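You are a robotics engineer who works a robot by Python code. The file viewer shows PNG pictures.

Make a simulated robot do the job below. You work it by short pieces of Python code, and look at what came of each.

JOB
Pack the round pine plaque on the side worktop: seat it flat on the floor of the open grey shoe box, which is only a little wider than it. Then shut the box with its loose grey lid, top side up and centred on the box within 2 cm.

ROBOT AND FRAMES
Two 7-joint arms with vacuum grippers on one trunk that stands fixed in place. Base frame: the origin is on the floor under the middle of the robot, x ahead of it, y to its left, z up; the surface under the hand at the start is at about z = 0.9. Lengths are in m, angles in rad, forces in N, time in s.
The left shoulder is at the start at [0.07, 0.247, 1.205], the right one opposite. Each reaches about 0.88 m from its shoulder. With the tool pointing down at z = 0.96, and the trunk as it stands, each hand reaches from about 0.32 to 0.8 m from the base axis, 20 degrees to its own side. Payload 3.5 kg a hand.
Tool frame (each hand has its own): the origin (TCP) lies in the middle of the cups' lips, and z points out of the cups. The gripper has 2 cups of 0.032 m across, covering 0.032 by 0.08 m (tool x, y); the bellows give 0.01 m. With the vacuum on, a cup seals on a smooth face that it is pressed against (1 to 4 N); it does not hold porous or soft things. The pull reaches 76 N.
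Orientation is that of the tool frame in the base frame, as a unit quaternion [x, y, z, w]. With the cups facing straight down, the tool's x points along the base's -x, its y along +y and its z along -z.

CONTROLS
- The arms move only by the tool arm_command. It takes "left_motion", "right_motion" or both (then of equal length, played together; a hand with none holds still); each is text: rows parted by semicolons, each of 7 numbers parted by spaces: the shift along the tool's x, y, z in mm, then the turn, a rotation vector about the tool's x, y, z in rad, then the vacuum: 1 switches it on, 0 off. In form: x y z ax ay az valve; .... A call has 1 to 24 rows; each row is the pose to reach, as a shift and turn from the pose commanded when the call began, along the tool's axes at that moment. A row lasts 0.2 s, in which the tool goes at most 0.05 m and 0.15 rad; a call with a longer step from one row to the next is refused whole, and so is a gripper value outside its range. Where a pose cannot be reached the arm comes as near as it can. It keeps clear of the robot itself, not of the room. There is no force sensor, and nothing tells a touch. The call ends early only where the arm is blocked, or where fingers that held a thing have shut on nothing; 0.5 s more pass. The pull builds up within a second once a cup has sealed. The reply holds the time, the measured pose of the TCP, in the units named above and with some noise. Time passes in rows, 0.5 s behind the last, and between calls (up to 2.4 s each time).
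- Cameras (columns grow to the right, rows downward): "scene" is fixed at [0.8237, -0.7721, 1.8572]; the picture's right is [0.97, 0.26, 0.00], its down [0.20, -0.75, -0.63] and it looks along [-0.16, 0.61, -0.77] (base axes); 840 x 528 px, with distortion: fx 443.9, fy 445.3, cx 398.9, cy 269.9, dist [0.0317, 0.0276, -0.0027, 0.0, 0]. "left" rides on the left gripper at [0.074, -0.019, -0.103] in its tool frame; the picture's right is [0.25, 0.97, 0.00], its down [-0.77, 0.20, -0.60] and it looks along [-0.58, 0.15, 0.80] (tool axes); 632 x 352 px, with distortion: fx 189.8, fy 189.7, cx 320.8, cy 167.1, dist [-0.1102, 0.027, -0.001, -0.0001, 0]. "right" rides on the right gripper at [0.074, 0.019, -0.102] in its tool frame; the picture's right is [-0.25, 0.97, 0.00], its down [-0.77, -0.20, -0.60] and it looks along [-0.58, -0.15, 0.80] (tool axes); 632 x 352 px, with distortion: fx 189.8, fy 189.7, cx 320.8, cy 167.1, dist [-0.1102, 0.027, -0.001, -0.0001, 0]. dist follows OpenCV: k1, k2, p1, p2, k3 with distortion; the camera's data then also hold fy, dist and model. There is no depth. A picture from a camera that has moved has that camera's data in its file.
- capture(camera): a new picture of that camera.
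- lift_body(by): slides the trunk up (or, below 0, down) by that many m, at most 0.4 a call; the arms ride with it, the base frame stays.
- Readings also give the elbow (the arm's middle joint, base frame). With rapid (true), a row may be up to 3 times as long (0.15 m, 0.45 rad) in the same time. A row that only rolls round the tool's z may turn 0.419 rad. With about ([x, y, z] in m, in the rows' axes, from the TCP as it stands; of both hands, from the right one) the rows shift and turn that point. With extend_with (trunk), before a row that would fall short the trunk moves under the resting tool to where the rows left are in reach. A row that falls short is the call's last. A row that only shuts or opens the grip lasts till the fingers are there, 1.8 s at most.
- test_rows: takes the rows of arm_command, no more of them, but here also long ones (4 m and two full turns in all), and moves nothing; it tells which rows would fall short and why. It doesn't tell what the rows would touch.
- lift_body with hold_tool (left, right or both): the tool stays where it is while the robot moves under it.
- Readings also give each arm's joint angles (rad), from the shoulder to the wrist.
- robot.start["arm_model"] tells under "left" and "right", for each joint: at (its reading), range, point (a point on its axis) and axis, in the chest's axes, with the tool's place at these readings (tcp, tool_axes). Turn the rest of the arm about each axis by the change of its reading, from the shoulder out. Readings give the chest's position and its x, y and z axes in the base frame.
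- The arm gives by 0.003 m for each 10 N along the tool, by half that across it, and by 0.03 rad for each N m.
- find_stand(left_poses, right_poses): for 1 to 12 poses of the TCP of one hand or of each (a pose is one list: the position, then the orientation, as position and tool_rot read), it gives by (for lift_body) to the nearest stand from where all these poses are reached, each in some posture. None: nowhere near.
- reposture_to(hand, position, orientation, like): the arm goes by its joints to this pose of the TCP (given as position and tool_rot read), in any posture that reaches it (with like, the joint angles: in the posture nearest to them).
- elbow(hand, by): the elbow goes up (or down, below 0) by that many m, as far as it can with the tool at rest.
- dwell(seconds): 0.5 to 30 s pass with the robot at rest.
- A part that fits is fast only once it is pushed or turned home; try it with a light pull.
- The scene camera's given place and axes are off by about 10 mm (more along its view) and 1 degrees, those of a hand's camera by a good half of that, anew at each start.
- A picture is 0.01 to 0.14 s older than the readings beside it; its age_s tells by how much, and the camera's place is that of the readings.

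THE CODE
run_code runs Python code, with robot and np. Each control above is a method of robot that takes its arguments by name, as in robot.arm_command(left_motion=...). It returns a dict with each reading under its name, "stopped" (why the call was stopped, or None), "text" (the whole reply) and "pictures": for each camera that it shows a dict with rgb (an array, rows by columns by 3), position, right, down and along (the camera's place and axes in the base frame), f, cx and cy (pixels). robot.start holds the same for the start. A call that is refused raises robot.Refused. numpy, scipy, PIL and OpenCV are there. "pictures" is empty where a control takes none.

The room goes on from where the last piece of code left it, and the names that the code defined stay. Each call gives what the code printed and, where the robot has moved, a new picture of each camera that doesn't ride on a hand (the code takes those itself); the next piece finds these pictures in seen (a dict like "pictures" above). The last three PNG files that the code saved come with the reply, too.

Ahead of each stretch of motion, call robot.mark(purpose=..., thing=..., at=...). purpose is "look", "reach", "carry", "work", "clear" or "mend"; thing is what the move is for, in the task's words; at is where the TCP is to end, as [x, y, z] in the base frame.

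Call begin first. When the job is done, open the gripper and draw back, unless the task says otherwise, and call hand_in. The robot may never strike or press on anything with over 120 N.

Request:
begin()

```text
The code runs in /workdir/runs/start0.
clock: 0.0
left_position: [0.573, 0.257, 1.2089]
left_tool_rot: [0.0, 1.0, -0.001, 0.0]
left_joint angles: [2.679, 0.003, -0.026, 1.541, -0.019, -1.138, -0.007]
left_elbow: [0.2562, 0.2463, 1.5129]
right_position: [0.5515, -0.2676, 1.2323]
right_tool_rot: [0.0, 1.0, 0.001, 0.0]
right_joint angles: [2.611, 0.288, 0.546, 1.464, 1.143, -1.026, -0.702]
right_elbow: [0.2681, -0.3354, 1.4898]
trunk travel left (down, up): [-0.701, 0.139]
chest position: [-0.0, -0.0003, 1.2045]
chest axes: [[1.0, 0.0, -0.0002], [0.0, 1.0, 0.0], [0.0002, 0.0, 1.0]]
at 0 s; pictures: scene
```

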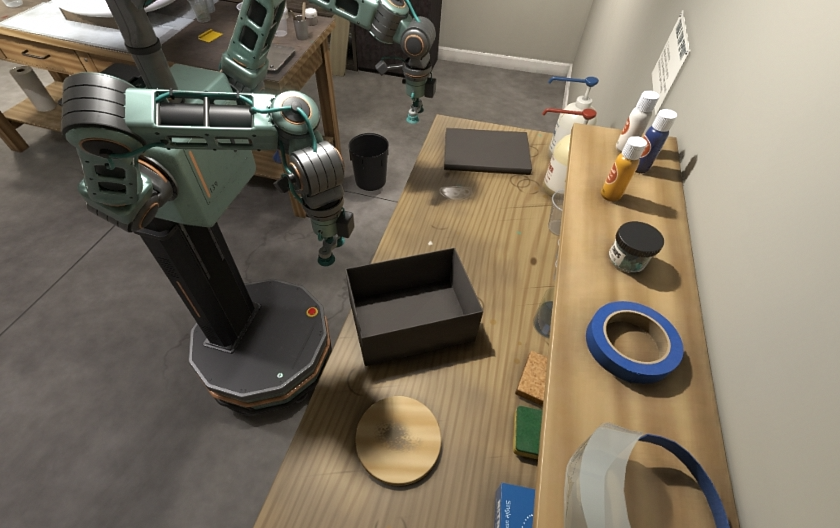

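```python
from PIL import Image
import cv2
print(robot.start.keys())
print(robot.start['arm_model'])
S=robot.start['pictures']['scene']
print({k:v for k,v in S.items() if k!='rgb'})
Image.fromarray(S['rgb']).resize((1680,1056),Image.LANCZOS).save('s.png')
L0=robot.capture(camera='left');R0=robot.capture(camera='right')
print(L0['text'])
for n,r in (('left',L0),('right',R0)):
    p=r['pictures'][n]
    print({k:v for k,v in p.items() if k!='rgb'})
    Image.fromarray(p['rgb']).resize((1264,704),Image.LANCZOS).save(n+'.png')
```

```text
dict_keys(['stopped', 'text', 'clock', 'left_position', 'left_tool_rot', 'left_joint angles', 'left_elbow', 'right_position', 'right_tool_rot', 'right_joint angles', 'right_elbow', 'trunk travel left (down, up)', 'chest position', 'chest axes', 'pictures', 'arm_model'])
{'left': {'at': [2.67995, 0.00401, -0.02566, 1.54182, -0.01868, -1.13813, -0.00785], 'range': [[-1.15192, 2.96706], [-0.40143, 2.56563], [-2.56563, 2.56563], [0.03491, 2.51327], [-1.46608, 1.46608], [-2.00713, 2.00713], [-3.00197, 3.00197]], 'point': [[0.0698, 0.1742, 0.0001], [0.0698, 0.2467, 0.0001], [0.1175, 0.2472, 0.096], [0.2567, 0.249, 0.3061], [0.5021, 0.2557, 0.227], [0.5727, 0.2562, 0.1944], [0.5727, 0.2562, 0.1394]], 'axis': [[0.0, -1.0, 0.0], [-0.8954, 0.0, 0.4453], [-0.4453, -0.0041, -0.8954], [-0.0248, 0.9997, 0.0078], [0.4192, 0.0033, 0.9079], [0.0078, -1.0, 0.0], [-0.0002, 0.0, 1.0]], 'slides': [False, False, False, False, False, False, False], 'tcp': [0.5727, 0.2562, 0.0044], 'tool_axes': [[-1.0, 0.0, -0.0002], [0.0, 1.0, 0.0], [0.0002, 0.0, -1.0]]}, 'right': {'at': [2.61171, 0.28746, 0.54629, 1.46433, 1.14232, -1.02573, -0.7018], 'range': [[-1.15192, 2.96706], [-0.40143, 2.56563], [-2.56563, 2.56563], [0.03491, 2.51327], [-1.46608, 1.46608], [-2.00713, 2.00713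], [-3.00197, 3.00197]], 'point': [[0.0698, -0.1742, 0.0001], [0.0698, -0.2467, 0.0001], [0.1217, -0.2771, 0.0888], [0.2682, -0.3325, 0.2862], [0.5003, -0.2238, 0.2578], [0.5511, -0.2667, 0.2175], [0.5511, -0.2667, 0.1625]], 'axis': [[0.0, -1.0, 0.0], [0.8629, 0.0, -0.5053], [0.4846, -0.2835, 0.8275], [-0.3258, 0.8194, 0.4716], [-0.3956, 0.3349, -0.8552], [-0.6457, -0.7636, -0.0003], [0.0004, 0.0001, -1.0]], 'slides': [False, False, False, False, False, False, False], 'tcp': [0.5512, -0.2667, 0.0275], 'tool_axes': [[-1.0, 0.0001, -0.0004], [0.0001, 1.0, 0.0001], [0.0004, 0.0001, -1.0]]}}
{'position': array([ 0.8237, -0.7721,  1.8572]), 'right': array([0.9657, 0.2595, 0.    ]), 'down': array([ 0.2008, -0.747 , -0.6338]), 'along': array([-0.1645,  0.6121, -0.7735]), 'f': 443.9, 'cx': 398.9, 'cy': 269.9, 'fy': 445.3, 'dist': array([ 0.0317,  0.0276, -0.0027,  0.    ,  0.    ]), 'model': 'radial', 'age_s': 0.067}
taken
{'position': array([0.4999, 0.2357, 1.3113]), 'right': array([-0.253 ,  0.9675,  0.0016]), 'down': array([0.7709, 0.2007, 0.6046]), 'along': array([ 0.5846,  0.1541, -0.7966]), 'f': 189.8, 'cx': 320.8, 'cy': 167.1, 'fy': 189.7, 'dist': array([-1.102e-01,  2.700e-02, -1.000e-03, -1.000e-04,  0.000e+00]), 'model': 'radial', 'age_s': 0.043}
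{'position': array([ 0.477 , -0.2463,  1.3339]), 'right': array([2.512e-01, 9.680e-01, 1.000e-04]), 'down': array([ 0.7713, -0.2004,  0.6041]), 'along': array([ 0.5848, -0.1517, -0.7968]), 'f': 189.8, 'cx': 320.8, 'cy': 167.1, 'fy': 189.7, 'dist': array([-1.102e-01,  2.700e-02, -1.000e-03, -1.000e-04,  0.000e+00]), 'model': 'radial', 'age_s': 0.017}
at 0 s; pictures: s.png, left.png, right.png
```

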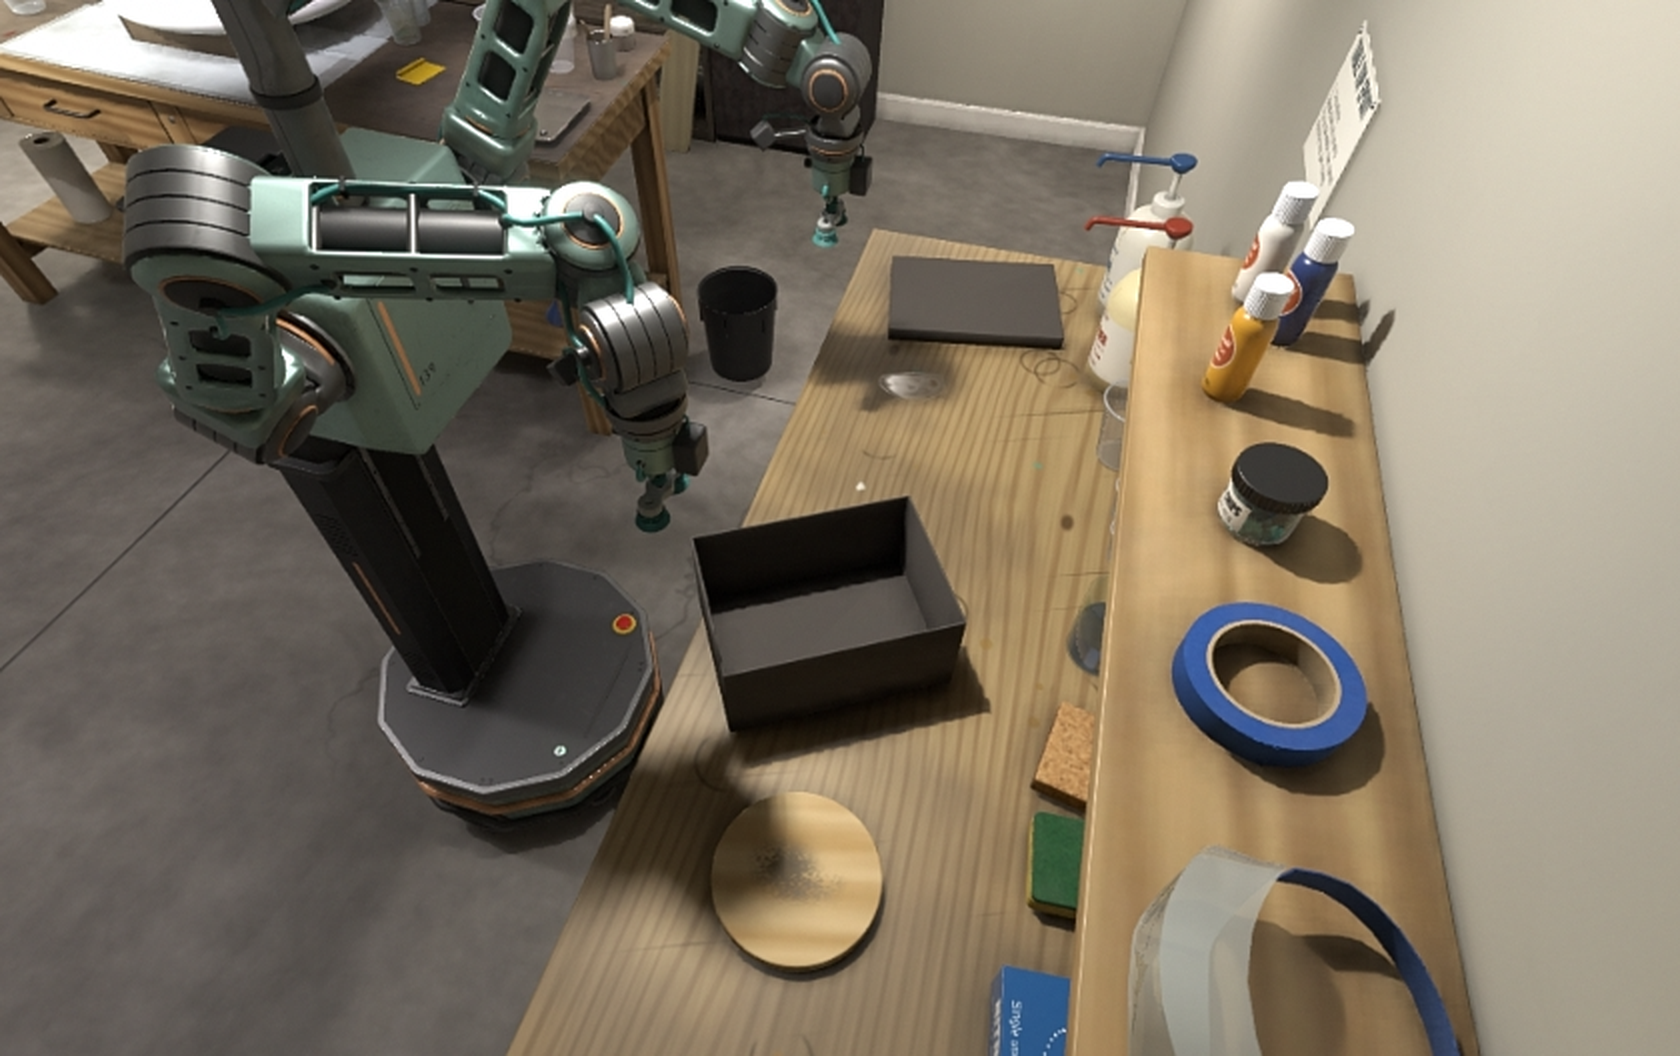

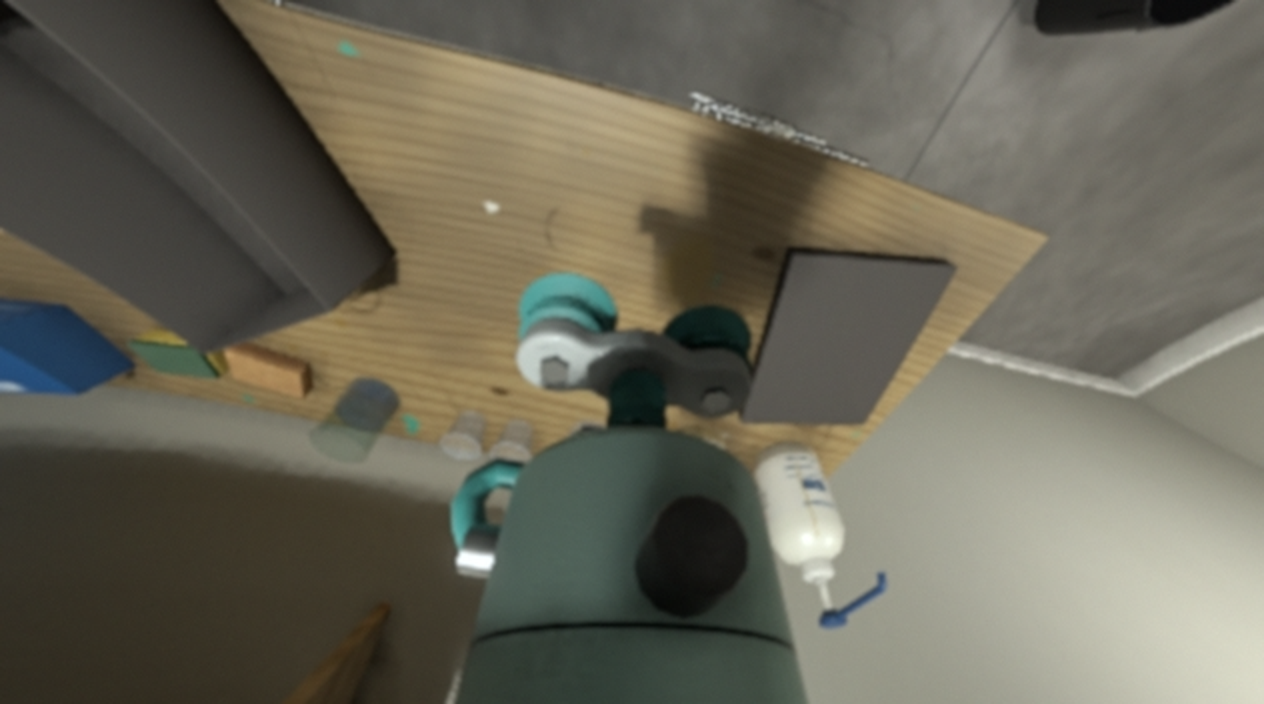

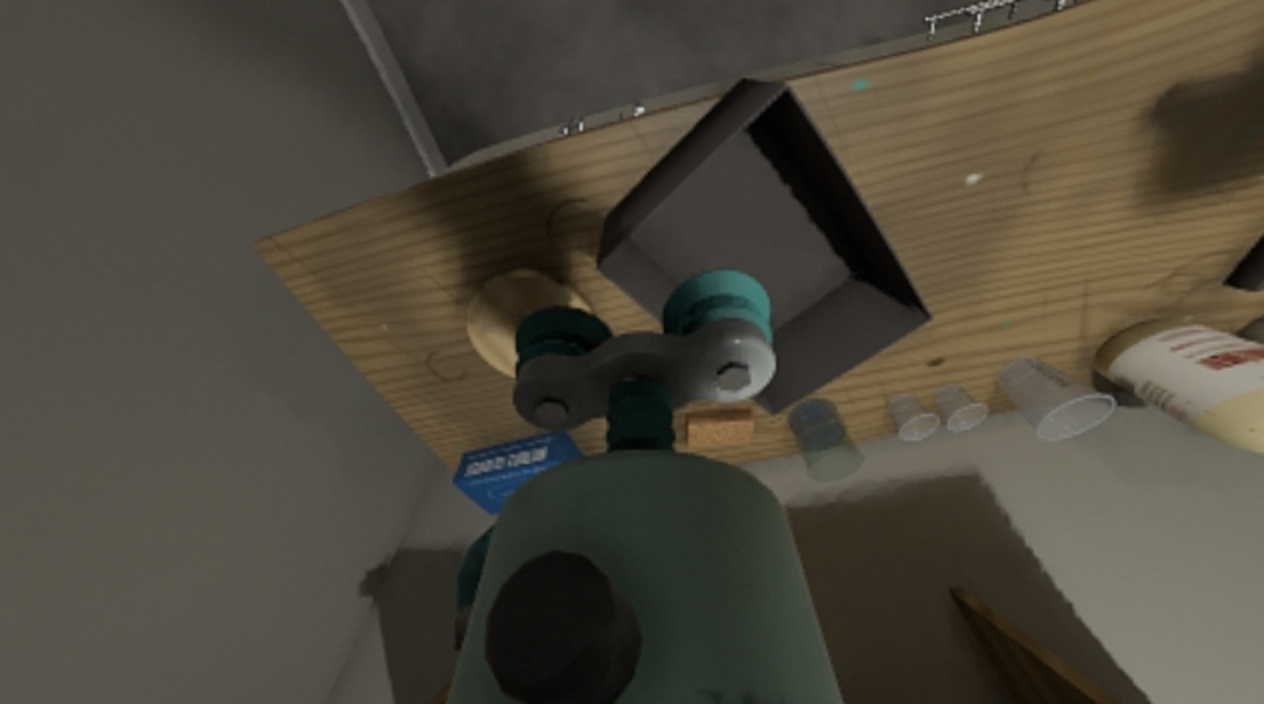

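```python
def avg(cam,n=6):
    ps=[robot.capture(camera=cam)['pictures'][cam] for i in range(n)]
    p=dict(ps[0]); p['rgb']=np.mean([q['rgb'].astype(float) for q in ps],0)
    for k in ('position','right','down','along'): p[k]=np.mean([q[k] for q in ps],0)
    return p
S0=avg('scene');Lp0=avg('left');Rp0=avg('right')
from PIL import ImageDraw
def crop(p,x0,y0,x1,y1,name,sc=None,gam=1.0,pts=None,lines=None,grid=10):
    if sc is None: sc=max(1,int(min(1400/(x1-x0),1000/(y1-y0))))
    a=(np.clip(p['rgb']/255.,0,1)**gam*255).astype(np.uint8)
    im=Image.fromarray(a).crop((x0,y0,x1,y1)).resize(((x1-x0)*sc,(y1-y0)*sc),Image.BICUBIC)
    d=ImageDraw.Draw(im)
    T=lambda u,v:((u-x0+.5)*sc,(v-y0+.5)*sc)
    if grid:
        for x in range((x0//grid+1)*grid,x1,grid):
            X=T(x,0)[0]; d.line([X,0,X,8],fill=(255,255,0)); d.text((X+2,8),str(x),fill=(255,255,0))
            for y in range((y0//grid+1)*grid,y1,grid):
                X,Y=T(x,y); d.point([(X,Y),(X+1,Y),(X,Y+1),(X-1,Y),(X,Y-1)],fill=(0,255,255))
        for y in range((y0//grid+1)*grid,y1,grid):
            Y=T(0,y)[1]; d.line([0,Y,8,Y],fill=(255,255,0)); d.text((10,Y-5),str(y),fill=(255,255,0))
    if pts is not None:
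        for u,v in pts:
            X,Y=T(u,v); d.ellipse([X-2,Y-2,X+2,Y+2],outline=(255,0,0))
    if lines is not None:
        for l in lines: d.line([T(u,v) for u,v in l],fill=(255,0,0))
    im.save(name)
crop(S0,335,235,505,375,'a.png',gam=.6)
crop(S0,345,385,455,495,'b.png')
crop(S0,425,105,555,205,'c.png',gam=.7)
```

```text
at 0 s; pictures: a.png, b.png, c.png
```

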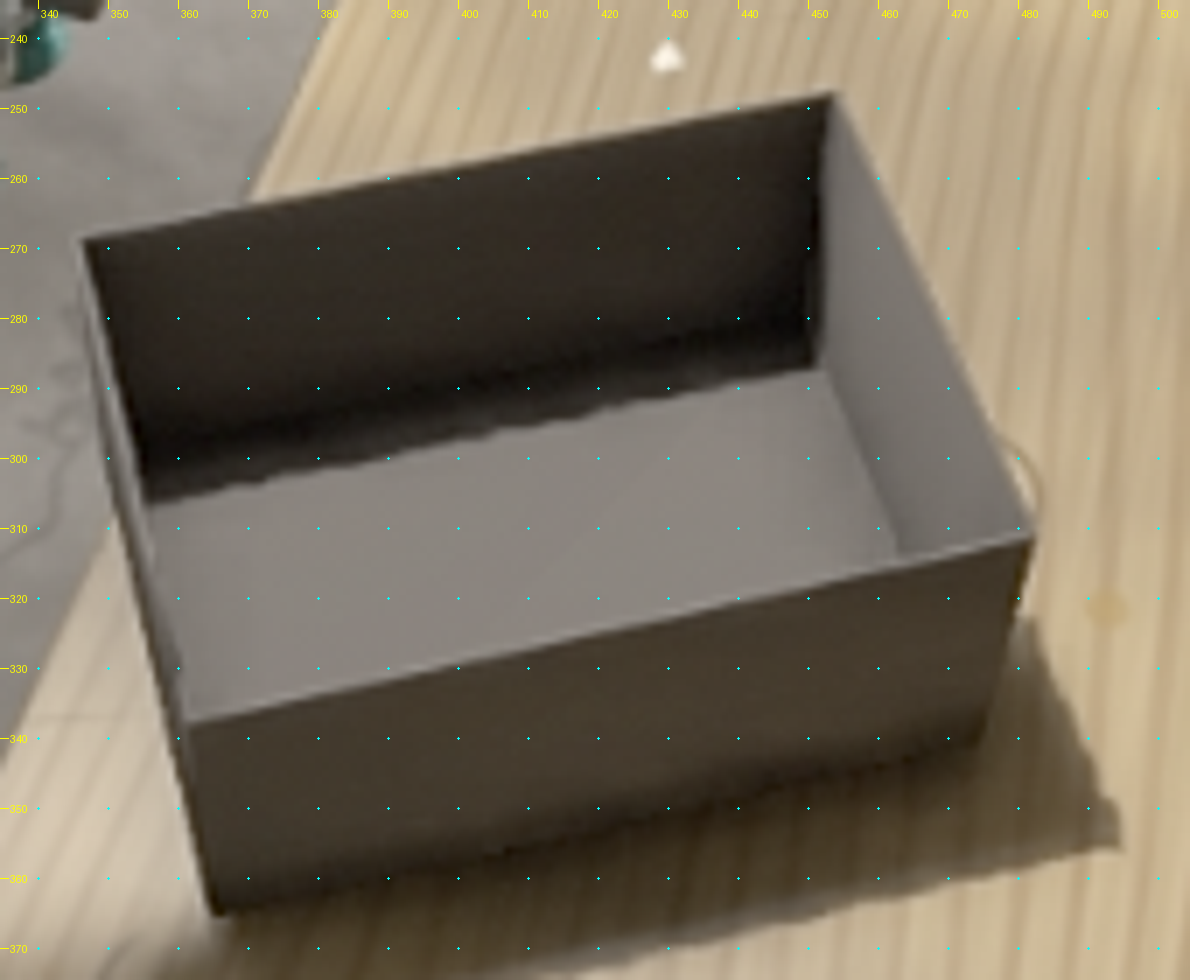

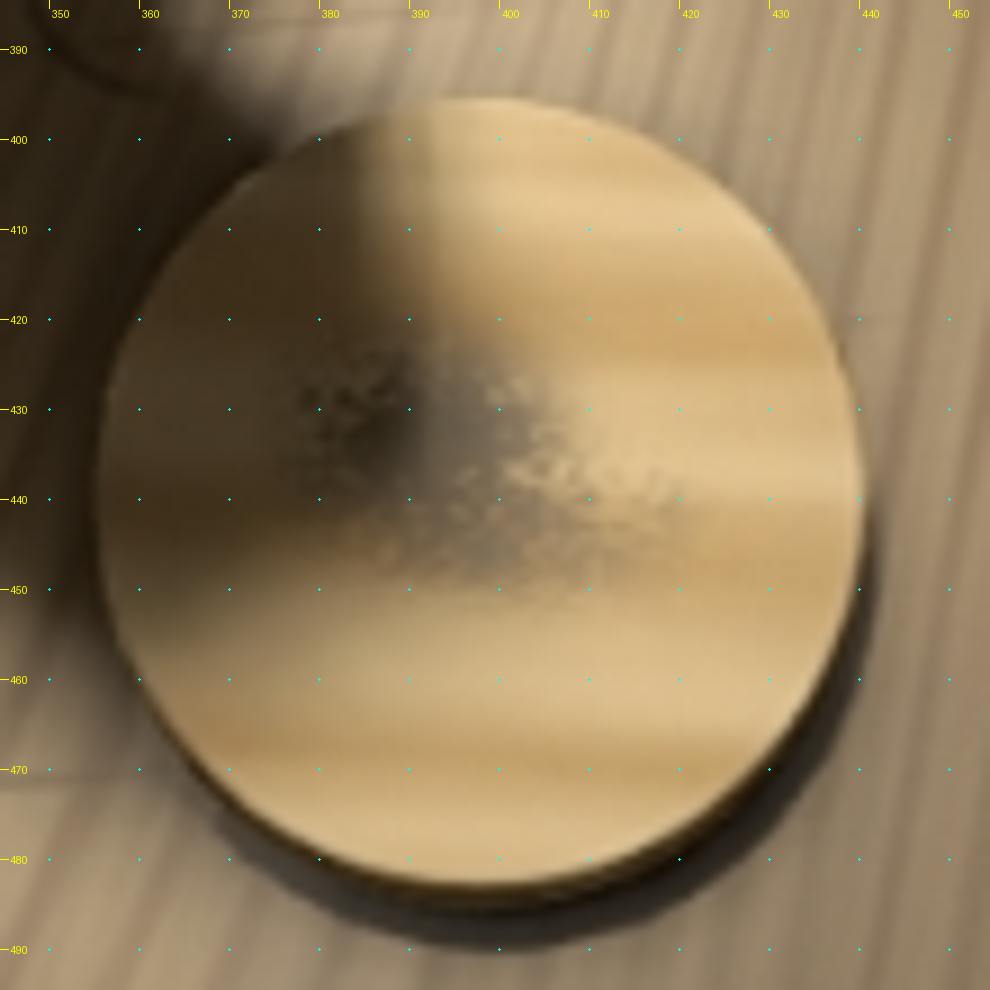

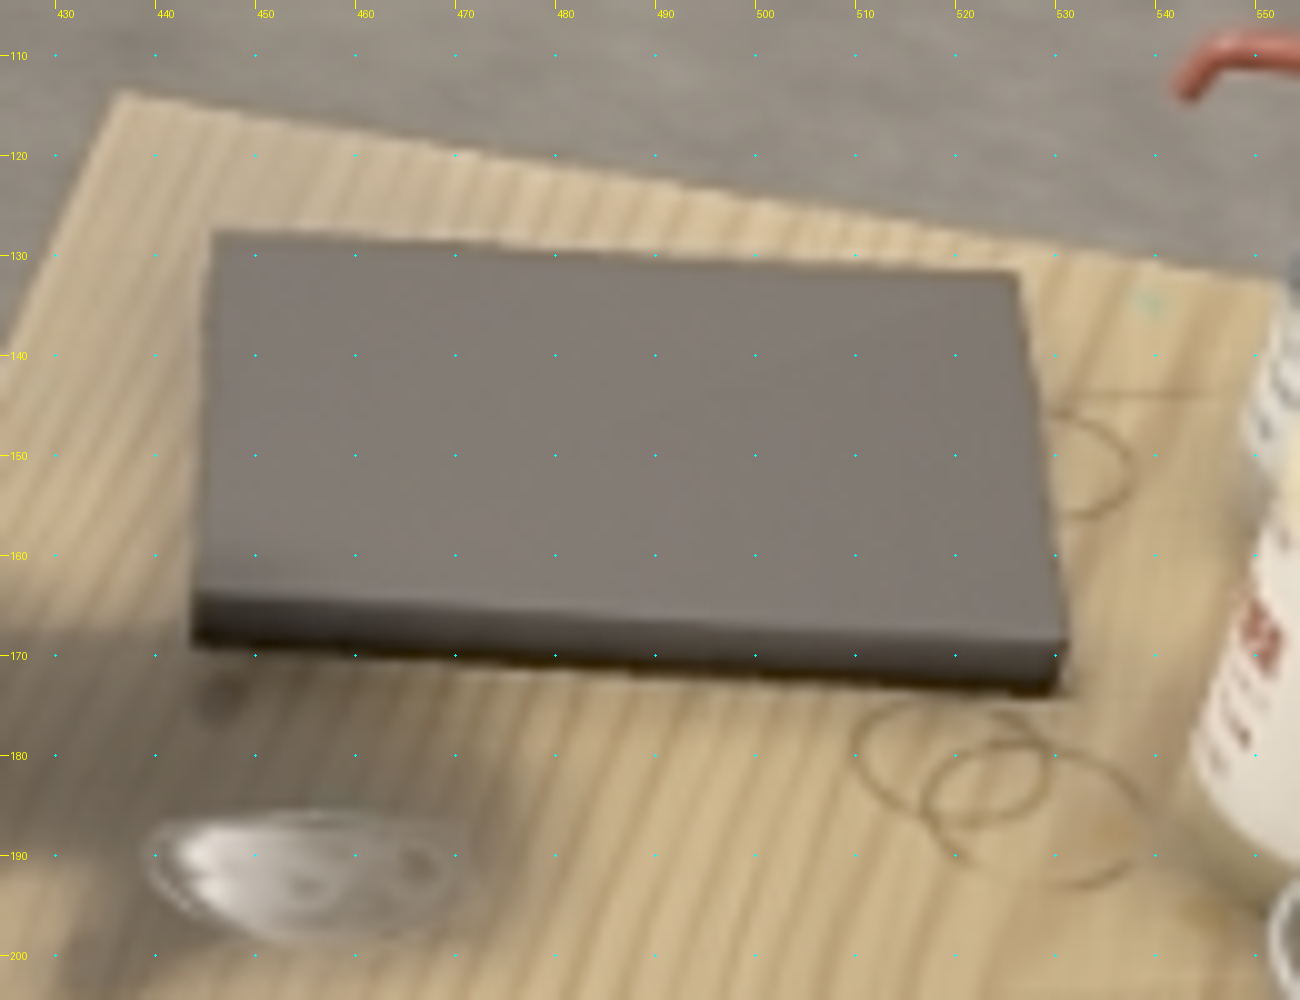

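```python
crop(Rp0,285,25,505,215,'a.png',gam=.6)
crop(Rp0,115,85,315,205,'b.png',gam=.6)
crop(Lp0,340,95,540,245,'c.png',gam=.8)
```

```text
at 0 s; pictures: a.png, b.png, c.png
```

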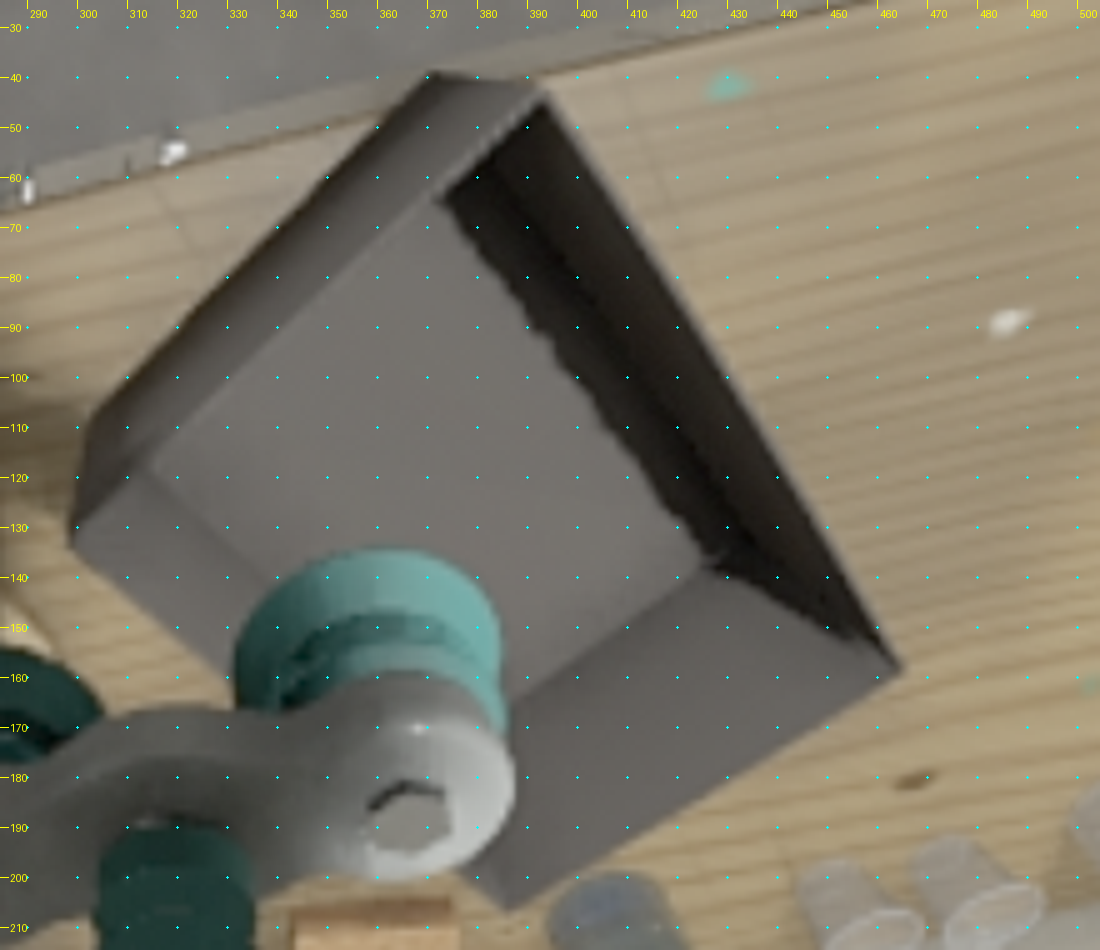

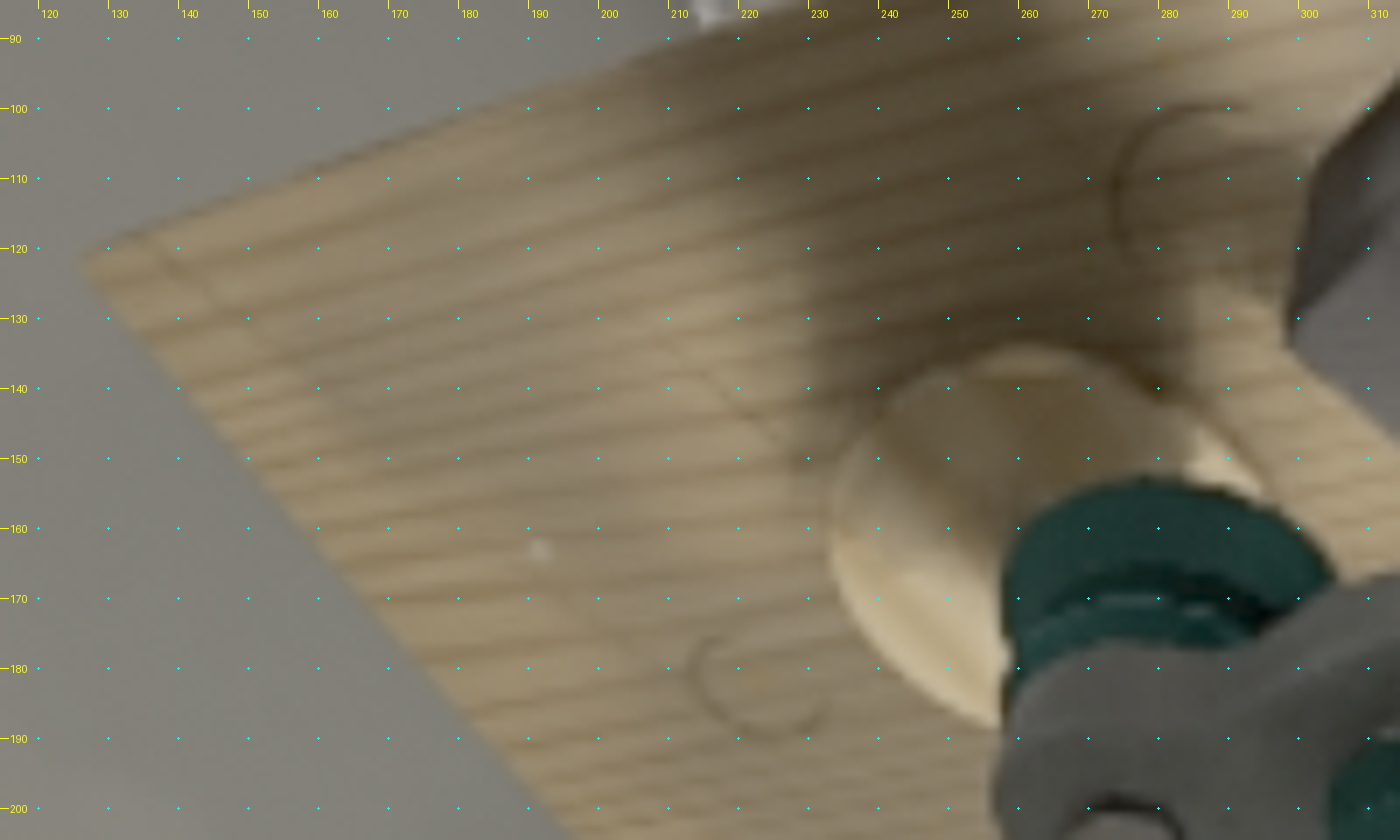

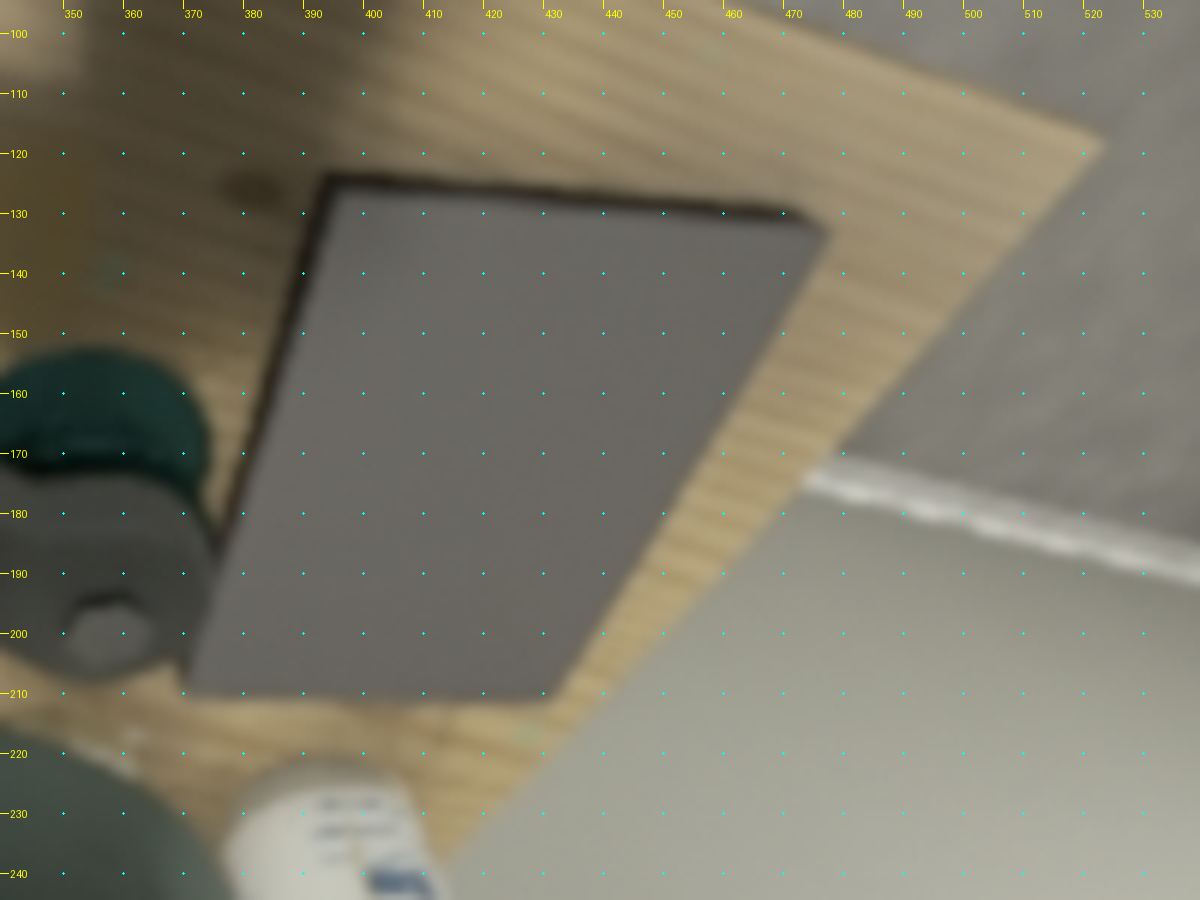

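```python
crop(Lp0,0,0,290,230,'a.png',gam=.7)
crop(S0,300,60,450,280,'b.png',gam=.7)
crop(S0,480,190,600,480,'c.png',gam=.8)
```

```text
at 0 s; pictures: a.png, b.png, c.png
```

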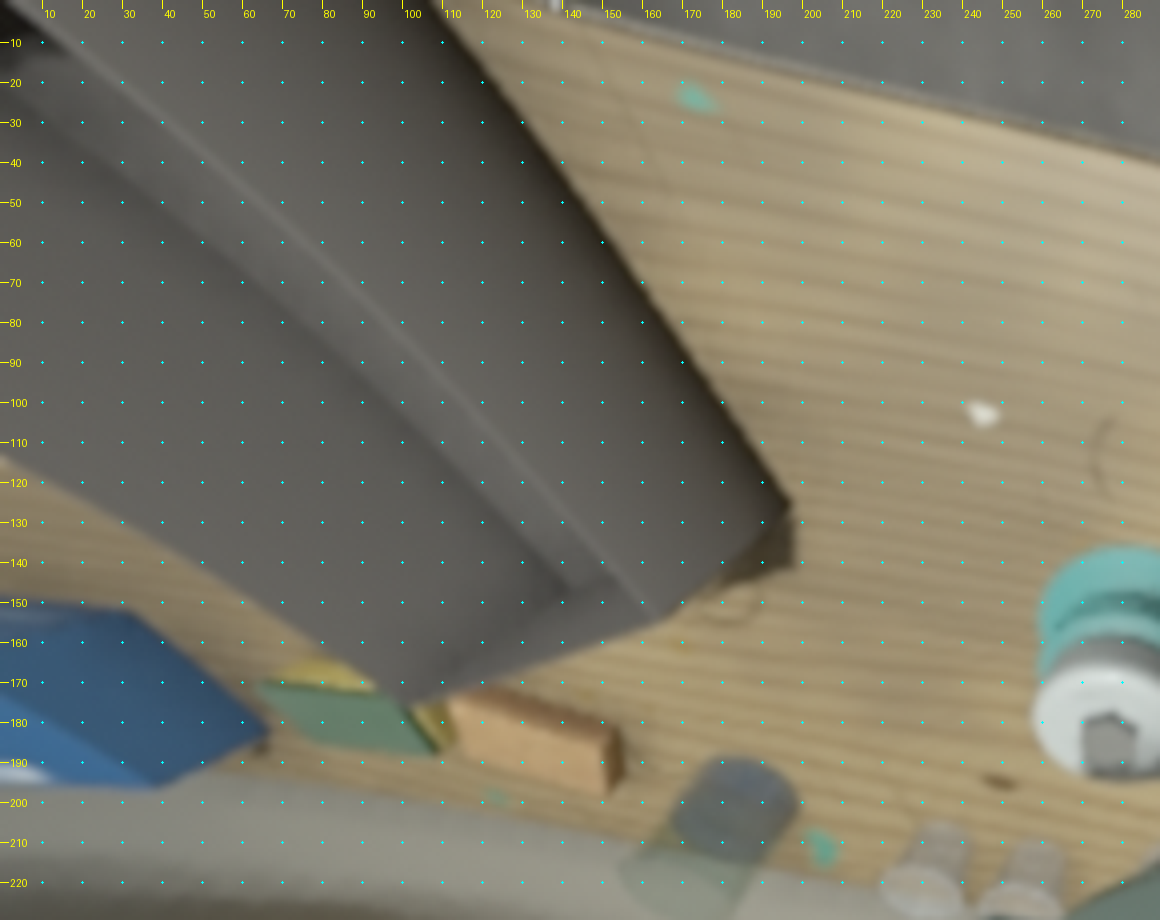

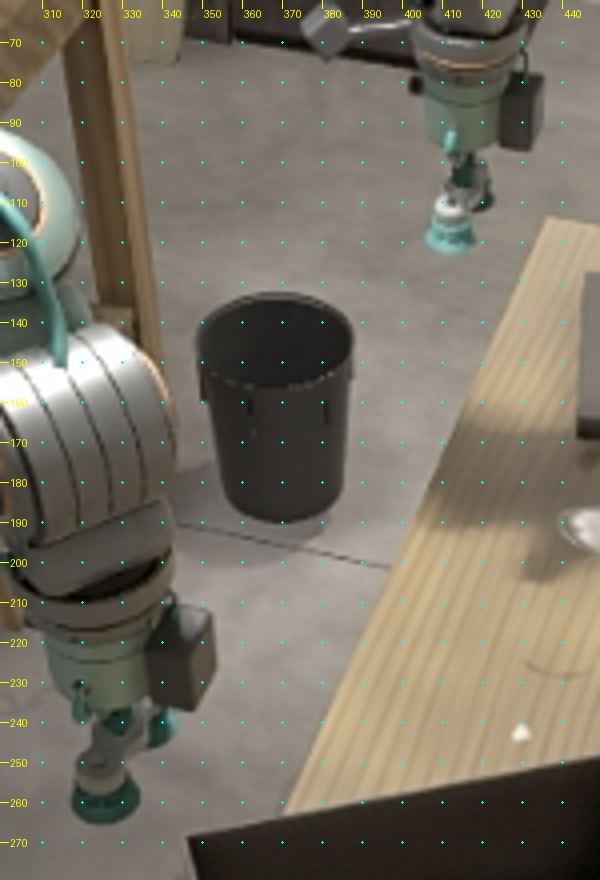

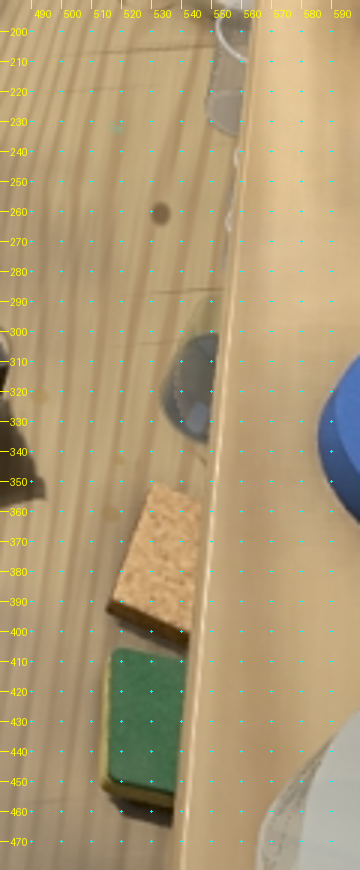

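```python
from scipy.spatial.transform import Rotation as Rot
from scipy.optimize import least_squares
from scipy.ndimage import map_coordinates, gaussian_filter
def camR(p):
    M=np.stack([p['right'],p['down'],p['along']],1); U,_,V=np.linalg.svd(M); return U@V
def campose(p,e):
    R=camR(p); return p['position']+R@e[:3], R@Rot.from_rotvec(e[3:6]).as_matrix()
def proj(p,X,e=np.zeros(6)):
    c,R=campose(p,e); Y=(np.atleast_2d(X)-c)@R
    x=Y[:,0]/Y[:,2];y=Y[:,1]/Y[:,2];k1,k2,p1,p2,k3=p['dist'];r=x*x+y*y;g=1+k1*r+k2*r*r
    return np.stack([p['f']*(x*g+2*p1*x*y+p2*(r+2*x*x))+p['cx'],p['fy']*(y*g+p1*(r+2*y*y)+2*p2*x*y)+p['cy']],1)
def ray(p,uv,e=np.zeros(6)):
    K=np.array([[p['f'],0,p['cx']],[0,p['fy'],p['cy']],[0,0,1]])
    n=cv2.undistortPointsIter(np.array(uv,float).reshape(-1,1,2),K,p['dist'],None,None,(3,100,1e-9)).reshape(-1,2)
    c,R=campose(p,e); return c,np.c_[n,np.ones(len(n))]@R.T
def onz(p,uv,z,e=np.zeros(6)):
    c,d=ray(p,uv,e); return c+d*((z-c[2])/d[:,2])[:,None]
def rect(b,z):
    cx,cy,a,L,W=b[:5];u=np.array([np.cos(a),np.sin(a),0]);v=np.array([-np.sin(a),np.cos(a),0]);c=np.array([cx,cy,z])
    return np.array([c-u*L/2+v*W/2,c+u*L/2+v*W/2,c+u*L/2-v*W/2,c-u*L/2-v*W/2])
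V={'S0':(S0,'eS'),'L0':(Lp0,'eL'),'R0':(Rp0,'eR')}
obs=[('S0','bt0',345.8,268.3),('R0','bt0',393,41),('S0','bt1',454,247.3),('R0','bt1',465.5,158.5),('L0','bt1',164,155.5),
('S0','bt2',482.5,311.2),('R0','bt2',386,207),('L0','bt2',101,176),('S0','bt3',360.8,338.2),('R0','bt3',298,133),
('S0','bb3',364.6,365.6),('R0','bb3',302,109),('S0','bb2',474.5,340.8),('R0','bb0',371,38.5),('L0','bb1',197.5,125.5),
('S0','m0',429.8,242.6),('R0','m0',486,88.8),('L0','m0',245.2,102.8),('S0','m1',533,260.7),('R0','m1',467.3,180.5),('L0','m1',249,195),
('R0','m2',430,41.7),('L0','m2',173.3,24),('S0','m3',446.7,174.2),('L0','m3',381.3,126.2),('S0','m4',436.3,113.5),('L0','m4',524,118.3),
('S0','m5',539.5,134.6),('L0','m5',427.5,216.7),('S0','m6',518.5,232),('R0','m6',502.5,161.5),
('S0','lt0',445.7,127.3),('S0','lt1',526.3,131.6),('S0','lt2',531.4,168.5),('S0','lt3',443.7,163.5),
('L0','lt0',478.3,132.5),('L0','lt1',432,211.5),('L0','lt2',370,210.8),('L0','lt3',395.5,126),
('S0','lb3',443.7,169.2),('S0','lb2',530.3,174.2),('L0','lb3',393.3,122.8),('L0','lb0',472,129)]
P={'eS':np.zeros(6),'eL':np.zeros(6),'eR':np.zeros(6),'z':np.array([.9]),'box':np.array([.65,-.1,.4,.28,.19,.12]),'lid':np.array([.7,.55,.2,.29,.2,.02])}
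for o in obs:
    if o[1][0]=='m' and o[1] not in P: P[o[1]]=onz(V[o[0]][0],o[2:],.9)[0,:2]
def pt(P,n):
    z=P['z'][0]
    if n[0]=='m': return np.r_[P[n],z]
    b=P['box'] if n[0]=='b' else P['lid']
    return rect(b,z+(b[5] if n[1]=='t' else 0))[int(n[2])]
def solve(P,fn,**kw):
    ks=list(P);ix=np.cumsum([0]+[len(P[k]) for k in ks])
    un=lambda x:{k:x[ix[i]:ix[i+1]] for i,k in enumerate(ks)}
    r=least_squares(lambda x:fn(un(x)),np.concatenate([P[k] for k in ks]),x_scale=.01,**kw)
    sd=np.sqrt(np.diag(np.linalg.pinv(r.jac.T@r.jac)))
    return un(r.x),un(sd),r
def prior(P):
    return np.r_[P['eS']/[.007,.007,.012,.012,.012,.012],P['eL']/[.004,.004,.006,.007,.007,.007],P['eR']/[.004,.004,.006,.007,.007,.007]]
def res_pts(P): return np.concatenate([proj(V[o[0]][0],pt(P,o[1]),P[V[o[0]][1]])[0]-o[2:] for o in obs])/.6
P,SD,r=solve(P,lambda P:np.r_[res_pts(P),prior(P)])
np.set_printoptions(precision=4,suppress=True,linewidth=150)
for k in P: print(k,P[k],SD[k])
print([(o[0],o[1],list(np.round(x*.6,1))) for o,x in zip(obs,res_pts(P).reshape(-1,2)) if np.abs(x).max()>1])
print(onz(S0,[(355.3,439),(440.6,439),(398,395.4),(398,482.7)],P['z'][0]+.012,P['eS']))
for h in ('left','right'):
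    c=np.array(robot.start[h+'_position']);print(proj(S0,[c+[0,-.024,0],c+[0,.024,0]],P['eS']))
```

```text
eS [ 0.0026 -0.0047  0.0041 -0.0036 -0.0113 -0.0191] [0.0048 0.0048 0.0086 0.0032 0.0037 0.0041]
eL [ 0.0012 -0.0002 -0.0045 -0.001  -0.0139  0.0067] [0.0037 0.0032 0.0042 0.0039 0.0041 0.0037]
eR [-0.0021  0.0002  0.0062  0.0083  0.0104  0.0062] [0.0032 0.003  0.0039 0.004  0.0041 0.0041]
z [0.9043] [0.0053]
box [ 0.6824 -0.1669  0.5351  0.2752  0.1968  0.1276] [0.0036 0.0031 0.0048 0.0026 0.0019 0.0015]
lid [0.753  0.5719 0.1943 0.288  0.2094 0.0219] [0.005  0.0068 0.0058 0.0029 0.0026 0.0013]
m0 [0.668  0.1029] [0.0038 0.0035]
m1 [0.9621 0.1168] [0.0056 0.004 ]
m2 [ 0.5441 -0.0363] [0.0035 0.0032]
m3 [0.6479 0.4184] [0.0044 0.0055]
m4 [0.5312 0.7605] [0.005 0.009]
m5 [0.9236 0.7306] [0.0065 0.0087]
m6 [0.9106 0.2163] [0.0054 0.0046]
[('S0', 'bt0', [np.float64(-0.7), np.float64(0.0)]), ('L0', 'bt1', [np.float64(0.6), np.float64(-0.8)]), ('L0', 'bt2', [np.float64(-0.7), np.float64(0.3)]), ('R0', 'bb3', [np.float64(0.5), np.float64(-1.0)]), ('L0', 'bb1', [np.float64(0.7), np.float64(0.3)]), ('L0', 'lt3', [np.float64(0.4), np.float64(0.6)])]
[[ 0.6529 -0.4901  0.9163]
 [ 0.8233 -0.4401  0.9163]
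 [ 0.7116 -0.3745  0.9163]
 [ 0.7617 -0.5451  0.9163]]
[[413.0372 118.4884]
 [417.794  108.5374]]
[[327.7266 259.9119]
 [337.2111 241.498 ]]
at 0 s; pictures: none, as the robot has not moved
```

```python
def Rdown(yaw): return Rot.from_euler('z',yaw)*Rot.from_quat([0,1,0,0])
def pose(p,yaw): return [float(x) for x in list(p)+list(Rdown(yaw).as_quat())]
def fs(**k):
    try:
        r=robot.find_stand(**k); return r['text'] if isinstance(r,dict) else r
    except Exception as e: return repr(e)
pc=np.array([.737,-.461]);d=pc-[.07,-.247];print(np.linalg.norm(d));d/=np.linalg.norm(d)
for off in (0,.01,.02,.03,.04):
    print('plaque',off,fs(right_poses=[pose([*(pc-off*d),.912],0)]))
lc=P['lid'][:2];d=lc-[.07,.247];print(np.linalg.norm(d));d/=np.linalg.norm(d)
for off in (0,.04,.06,.07,.08,.09):
    print('lid',off,fs(left_poses=[pose([*(lc-off*d),.922],0)]))
print(fs(left_poses=[pose([.68,-.167,1.035],.3)]),fs(left_poses=[pose([.62,-.22,1.035],.3)]))
for z in (1.2,1.3,1.35,1.4): print(z,onz(S0,[(572,124),(535,527),(676,137),(738,527)],z,P['eS']))
```

```text
0.7004891148333428
plaque 0 by: None
plaque 0.01 by: None
plaque 0.02 by: None
plaque 0.03 by: None
plaque 0.04 by: None
0.7563623385046389
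lid 0 by: None
lid 0.04 by: None
lid 0.06 by: None
lid 0.07 by: None
lid 0.08 by: None
lid 0.09 by: None
by: None by: None
1.2 [[ 0.9679  0.3345  1.2   ]
 [ 0.964  -0.6107  1.2   ]
 [ 1.2119  0.3414  1.2   ]
 [ 1.2047 -0.5324  1.2   ]]
1.3 [[ 0.9461  0.1671  1.3   ]
 [ 0.9428 -0.6342  1.3   ]
 [ 1.1529  0.173   1.3   ]
 [ 1.1469 -0.5679  1.3   ]]
1.35 [[ 0.9352  0.0834  1.35  ]
 [ 0.9322 -0.646   1.35  ]
 [ 1.1235  0.0887  1.35  ]
 [ 1.1179 -0.5856  1.35  ]]
1.4 [[ 0.9243 -0.0003  1.4   ]
 [ 0.9216 -0.6578  1.4   ]
 [ 1.094   0.0045  1.4   ]
 [ 1.089  -0.6033  1.4   ]]
at 0 s; pictures: scene
```

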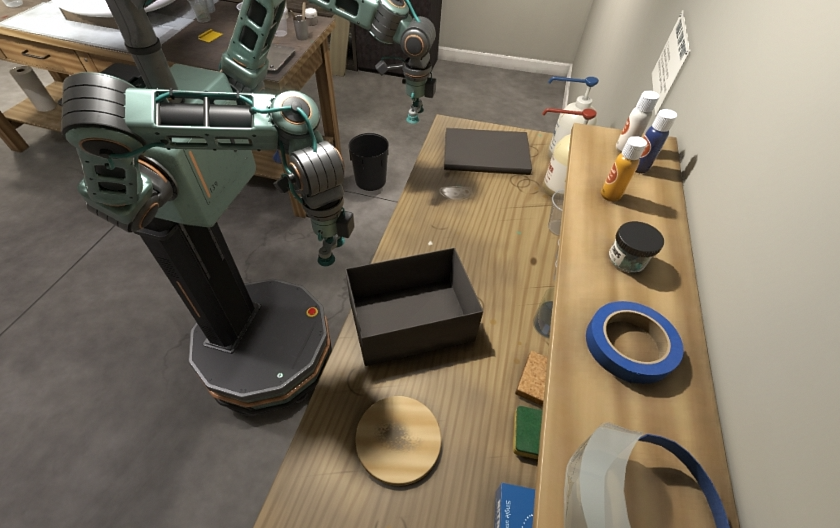

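```python
state=robot.start
cmd={h:(np.array(state[h+'_position']),Rdown(0)) for h in ('left','right')}
cmd['left']=(np.array([.5727,.2562,1.2089]),Rdown(0));cmd['right']=(np.array([.5512,-.267,1.232]),Rdown(0))
def rows(h,poses):
    p0,R0_=cmd[h];out=[]
    for p,R,v in poses:
        d=R0_.inv().apply(np.array(p)-p0)*1000;a=(R0_.inv()*R).as_rotvec()
        out.append('%.2f %.2f %.2f %.5f %.5f %.5f %d'%(*d,*a,v))
    return '; '.join(out)
def test(h,poses):
    try: return robot.test_rows(**{h+'_motion':rows(h,poses)})['text']
    except Exception as e: return repr(e)
d=pc-[.07,-.247];d/=np.linalg.norm(d)
for off in (0,.02,.04,.06):
    print('plaque',off,test('right',[([*(pc-off*d),.912],Rdown(0),0)]))
d=lc-[.07,.247];d/=np.linalg.norm(d)
for off in (0,.06,.09,.11):
    print('lid',off,test('left',[([*(lc-off*d),.922],Rdown(0),0)]))
print('boxR',test('right',[([.68,-.167,.92],Rdown(0),0)]))
print('boxL',test('left',[([.68,-.167,1.04],Rdown(0),0)]))
print('boxL',test('left',[([.6,-.21,1.04],Rdown(0),0)]))
```

```text
plaque 0 right hand would fall short: row 1 (row 1: the arm is stretched; short by 0.023 m and 0.0 rad; no clear posture reaches the last pose from here; it does with the tool turned by [0.0, -0.524, 0.0] rad about the base axes; with extend_with the robot looks for a place from which the rows are in reach)
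plaque 0.02 every row is in reach
plaque 0.04 every row is in reach
plaque 0.06 every row is in reach
lid 0 left hand would fall short: row 1 (row 1: the arm is stretched; short by 0.1 m and 0.0 rad; no clear posture reaches the last pose from here; with extend_with the robot looks for a place from which the rows are in reach)
lid 0.06 left hand would fall short: row 1 (row 1: the arm is stretched; short by 0.016 m and 0.0 rad; no clear posture reaches the last pose from here; it does with the tool turned by [0.367, -0.367, 0.0] rad about the base axes; with extend_with the robot looks for a place from which the rows are in reach)
lid 0.09 every row is in reach
lid 0.11 every row is in reach
boxR every row is in reach
boxL left hand would fall short: row 1 (row 1: the arm would meet the robot's body; short by 0.174 m and 0.0 rad; no clear posture reaches the last pose from here; it does with the tool turned by [-0.367, -0.367, 0.0] rad about the base axes; with extend_with the robot looks for a place from which the rows are in reach)
boxL left hand would fall short: row 1 (row 1: the arm would meet the robot's body; short by 0.15 m and 0.0 rad; no clear posture reaches the last pose from here; it does with the tool turned by [-0.524, 0.0, 0.0] rad about the base axes; with extend_with the robot looks for a place from which the rows are in reach)
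at 0 s; pictures: scene
```

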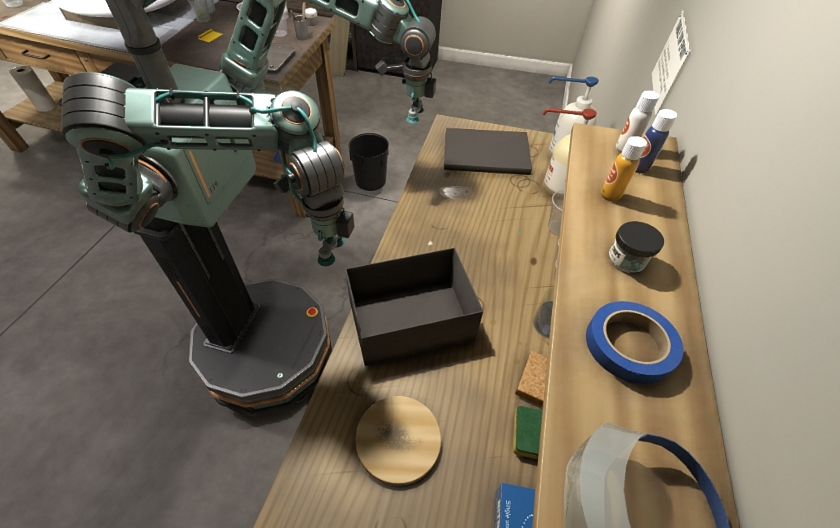

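```python
import time
def inframe(b,a_,b_,z):
    a=b[2];return np.array([b[0]+a_*np.cos(a)-b_*np.sin(a),b[1]+a_*np.sin(a)+b_*np.cos(a),z])
def test2(pl,pr):
    try: return robot.test_rows(left_motion=rows('left',pl),right_motion=rows('right',pr))['text']
    except Exception as e: return repr(e)
dy=P['box'][2]-P['lid'][2]
t=time.time()
for a_,b_ in ((-.09,.03),(-.095,.045),(-.10,.06),(-.11,.045),(-.11,.06)):
  for yaw in (-.3,-1.0,-1.8):
    g=inframe(P['lid'],a_,b_,.92);q=inframe(P['box'],a_,b_,1.03)
    pl=[(g+[0,0,.1],Rdown(yaw),0),(g,Rdown(yaw),0),(g+[0,0,.15],Rdown(yaw),0),([.56,.2,1.08],Rdown(yaw+dy/2),0),(q+[0,0,.05],Rdown(yaw+dy),0),(q,Rdown(yaw+dy),0)]
    pr=[([.48,-.52,1.2],Rdown(0),0)]*len(pl)
    print(a_,b_,yaw,g,q,test2(pl,pr)[:200])
print(time.time()-t)
```

```text
-0.09 0.03 -0.3 [0.6589 0.584  0.92  ] [ 0.5896 -0.187   1.03  ] left hand would fall short: row 5, 6 (row 5: the arm would meet the robot's body; short by 0.108 m and 0.035 rad; no clear posture reaches the last pose from here; it does with the tool turned by [-0.
-0.09 0.03 -1.0 [0.6589 0.584  0.92  ] [ 0.5896 -0.187   1.03  ] left hand would fall short: row 5, 6 (row 5: the arm would meet the robot's body; short by 0.108 m and 0.035 rad; no clear posture reaches the last pose from here; it does with the tool turned by [-0.
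-0.09 0.03 -1.8 [0.6589 0.584  0.92  ] [ 0.5896 -0.187   1.03  ] left hand would fall short: row 5, 6 (row 5: the arm would meet the robot's body; short by 0.108 m and 0.035 rad; no clear posture reaches the last pose from here; it does with the tool turned by [-0.
-0.095 0.045 -0.3 [0.6511 0.5977 0.92  ] [ 0.5777 -0.1766  1.03  ] left hand would fall short: row 5, 6 (row 5: the arm would meet the robot's body; short by 0.093 m and 0.035 rad; no clear posture reaches the last pose from here; it does with the tool turned by [-0.
-0.095 0.045 -1.0 [0.6511 0.5977 0.92  ] [ 0.5777 -0.1766  1.03  ] left hand would fall short: row 5, 6 (row 5: the arm would meet the robot's body; short by 0.093 m and 0.035 rad; no clear posture reaches the last pose from here; it does with the tool turned by [-0.
-0.095 0.045 -1.8 [0.6511 0.5977 0.92  ] [ 0.5777 -0.1766  1.03  ] left hand would fall short: row 5, 6 (row 5: the arm would meet the robot's body; short by 0.096 m and 0.035 rad; no clear posture reaches the last pose from here; it does with the tool turned by [-0.
-0.1 0.06 -0.3 [0.6433 0.6115 0.92  ] [ 0.5657 -0.1663  1.03  ] left hand would fall short: row 5, 6 (row 5: the arm would meet the robot's body; short by 0.081 m and 0.035 rad; no clear posture reaches the last pose from here; it does with the tool turned by [-0.
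-0.1 0.06 -1.0 [0.6433 0.6115 0.92  ] [ 0.5657 -0.1663  1.03  ] left hand would fall short: row 5, 6 (row 5: the arm would meet the robot's body; short by 0.081 m and 0.035 rad; no clear posture reaches the last pose from here; it does with the tool turned by [-0.
-0.1 0.06 -1.8 [0.6433 0.6115 0.92  ] [ 0.5657 -0.1663  1.03  ] left hand would fall short: row 5, 6 (row 5: the arm would meet the robot's body; short by 0.08 m and 0.035 rad; no clear posture reaches the last pose from here; it does with the tool turned by [-0.2
-0.11 0.045 -0.3 [0.6364 0.5948 0.92  ] [ 0.5648 -0.1843  1.03  ] left hand would fall short: row 5, 6 (row 5: the arm would meet the robot's body; short by 0.095 m and 0.035 rad; no clear posture reaches the last pose from here; it does with the tool turned by [-0.
-0.11 0.045 -1.0 [0.6364 0.5948 0.92  ] [ 0.5648 -0.1843  1.03  ] left hand would fall short: row 5, 6 (row 5: the arm would meet the robot's body; short by 0.095 m and 0.035 rad; no clear posture reaches the last pose from here; it does with the tool turned by [-0.
-0.11 0.045 -1.8 [0.6364 0.5948 0.92  ] [ 0.5648 -0.1843  1.03  ] left hand would fall short: row 5, 6 (row 5: the arm would meet the robot's body; short by 0.097 m and 0.035 rad; no clear posture reaches the last pose from here; it does with the tool turned by [-0.
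-0.11 0.06 -0.3 [0.6335 0.6096 0.92  ] [ 0.5571 -0.1714  1.03  ] left hand would fall short: row 5, 6 (row 5: the arm would meet the robot's body; short by 0.081 m and 0.035 rad; no clear posture reaches the last pose from here; it does with the tool turned by [-0.
-0.11 0.06 -1.0 [0.6335 0.6096 0.92  ] [ 0.5571 -0.1714  1.03  ] left hand would fall short: row 5, 6 (row 5: the arm would meet the robot's body; short by 0.082 m and 0.035 rad; no clear posture reaches the last pose from here; it does with the tool turned by [-0.
-0.11 0.06 -1.8 [0.6335 0.6096 0.92  ] [ 0.5571 -0.1714  1.03  ] left hand would fall short: row 5, 6 (row 5: the arm would meet the robot's body; short by 0.081 m and 0.035 rad; no clear posture reaches the last pose from here; it does with the tool turned by [-0.
5.680516242980957
at 0 s; pictures: scene
```

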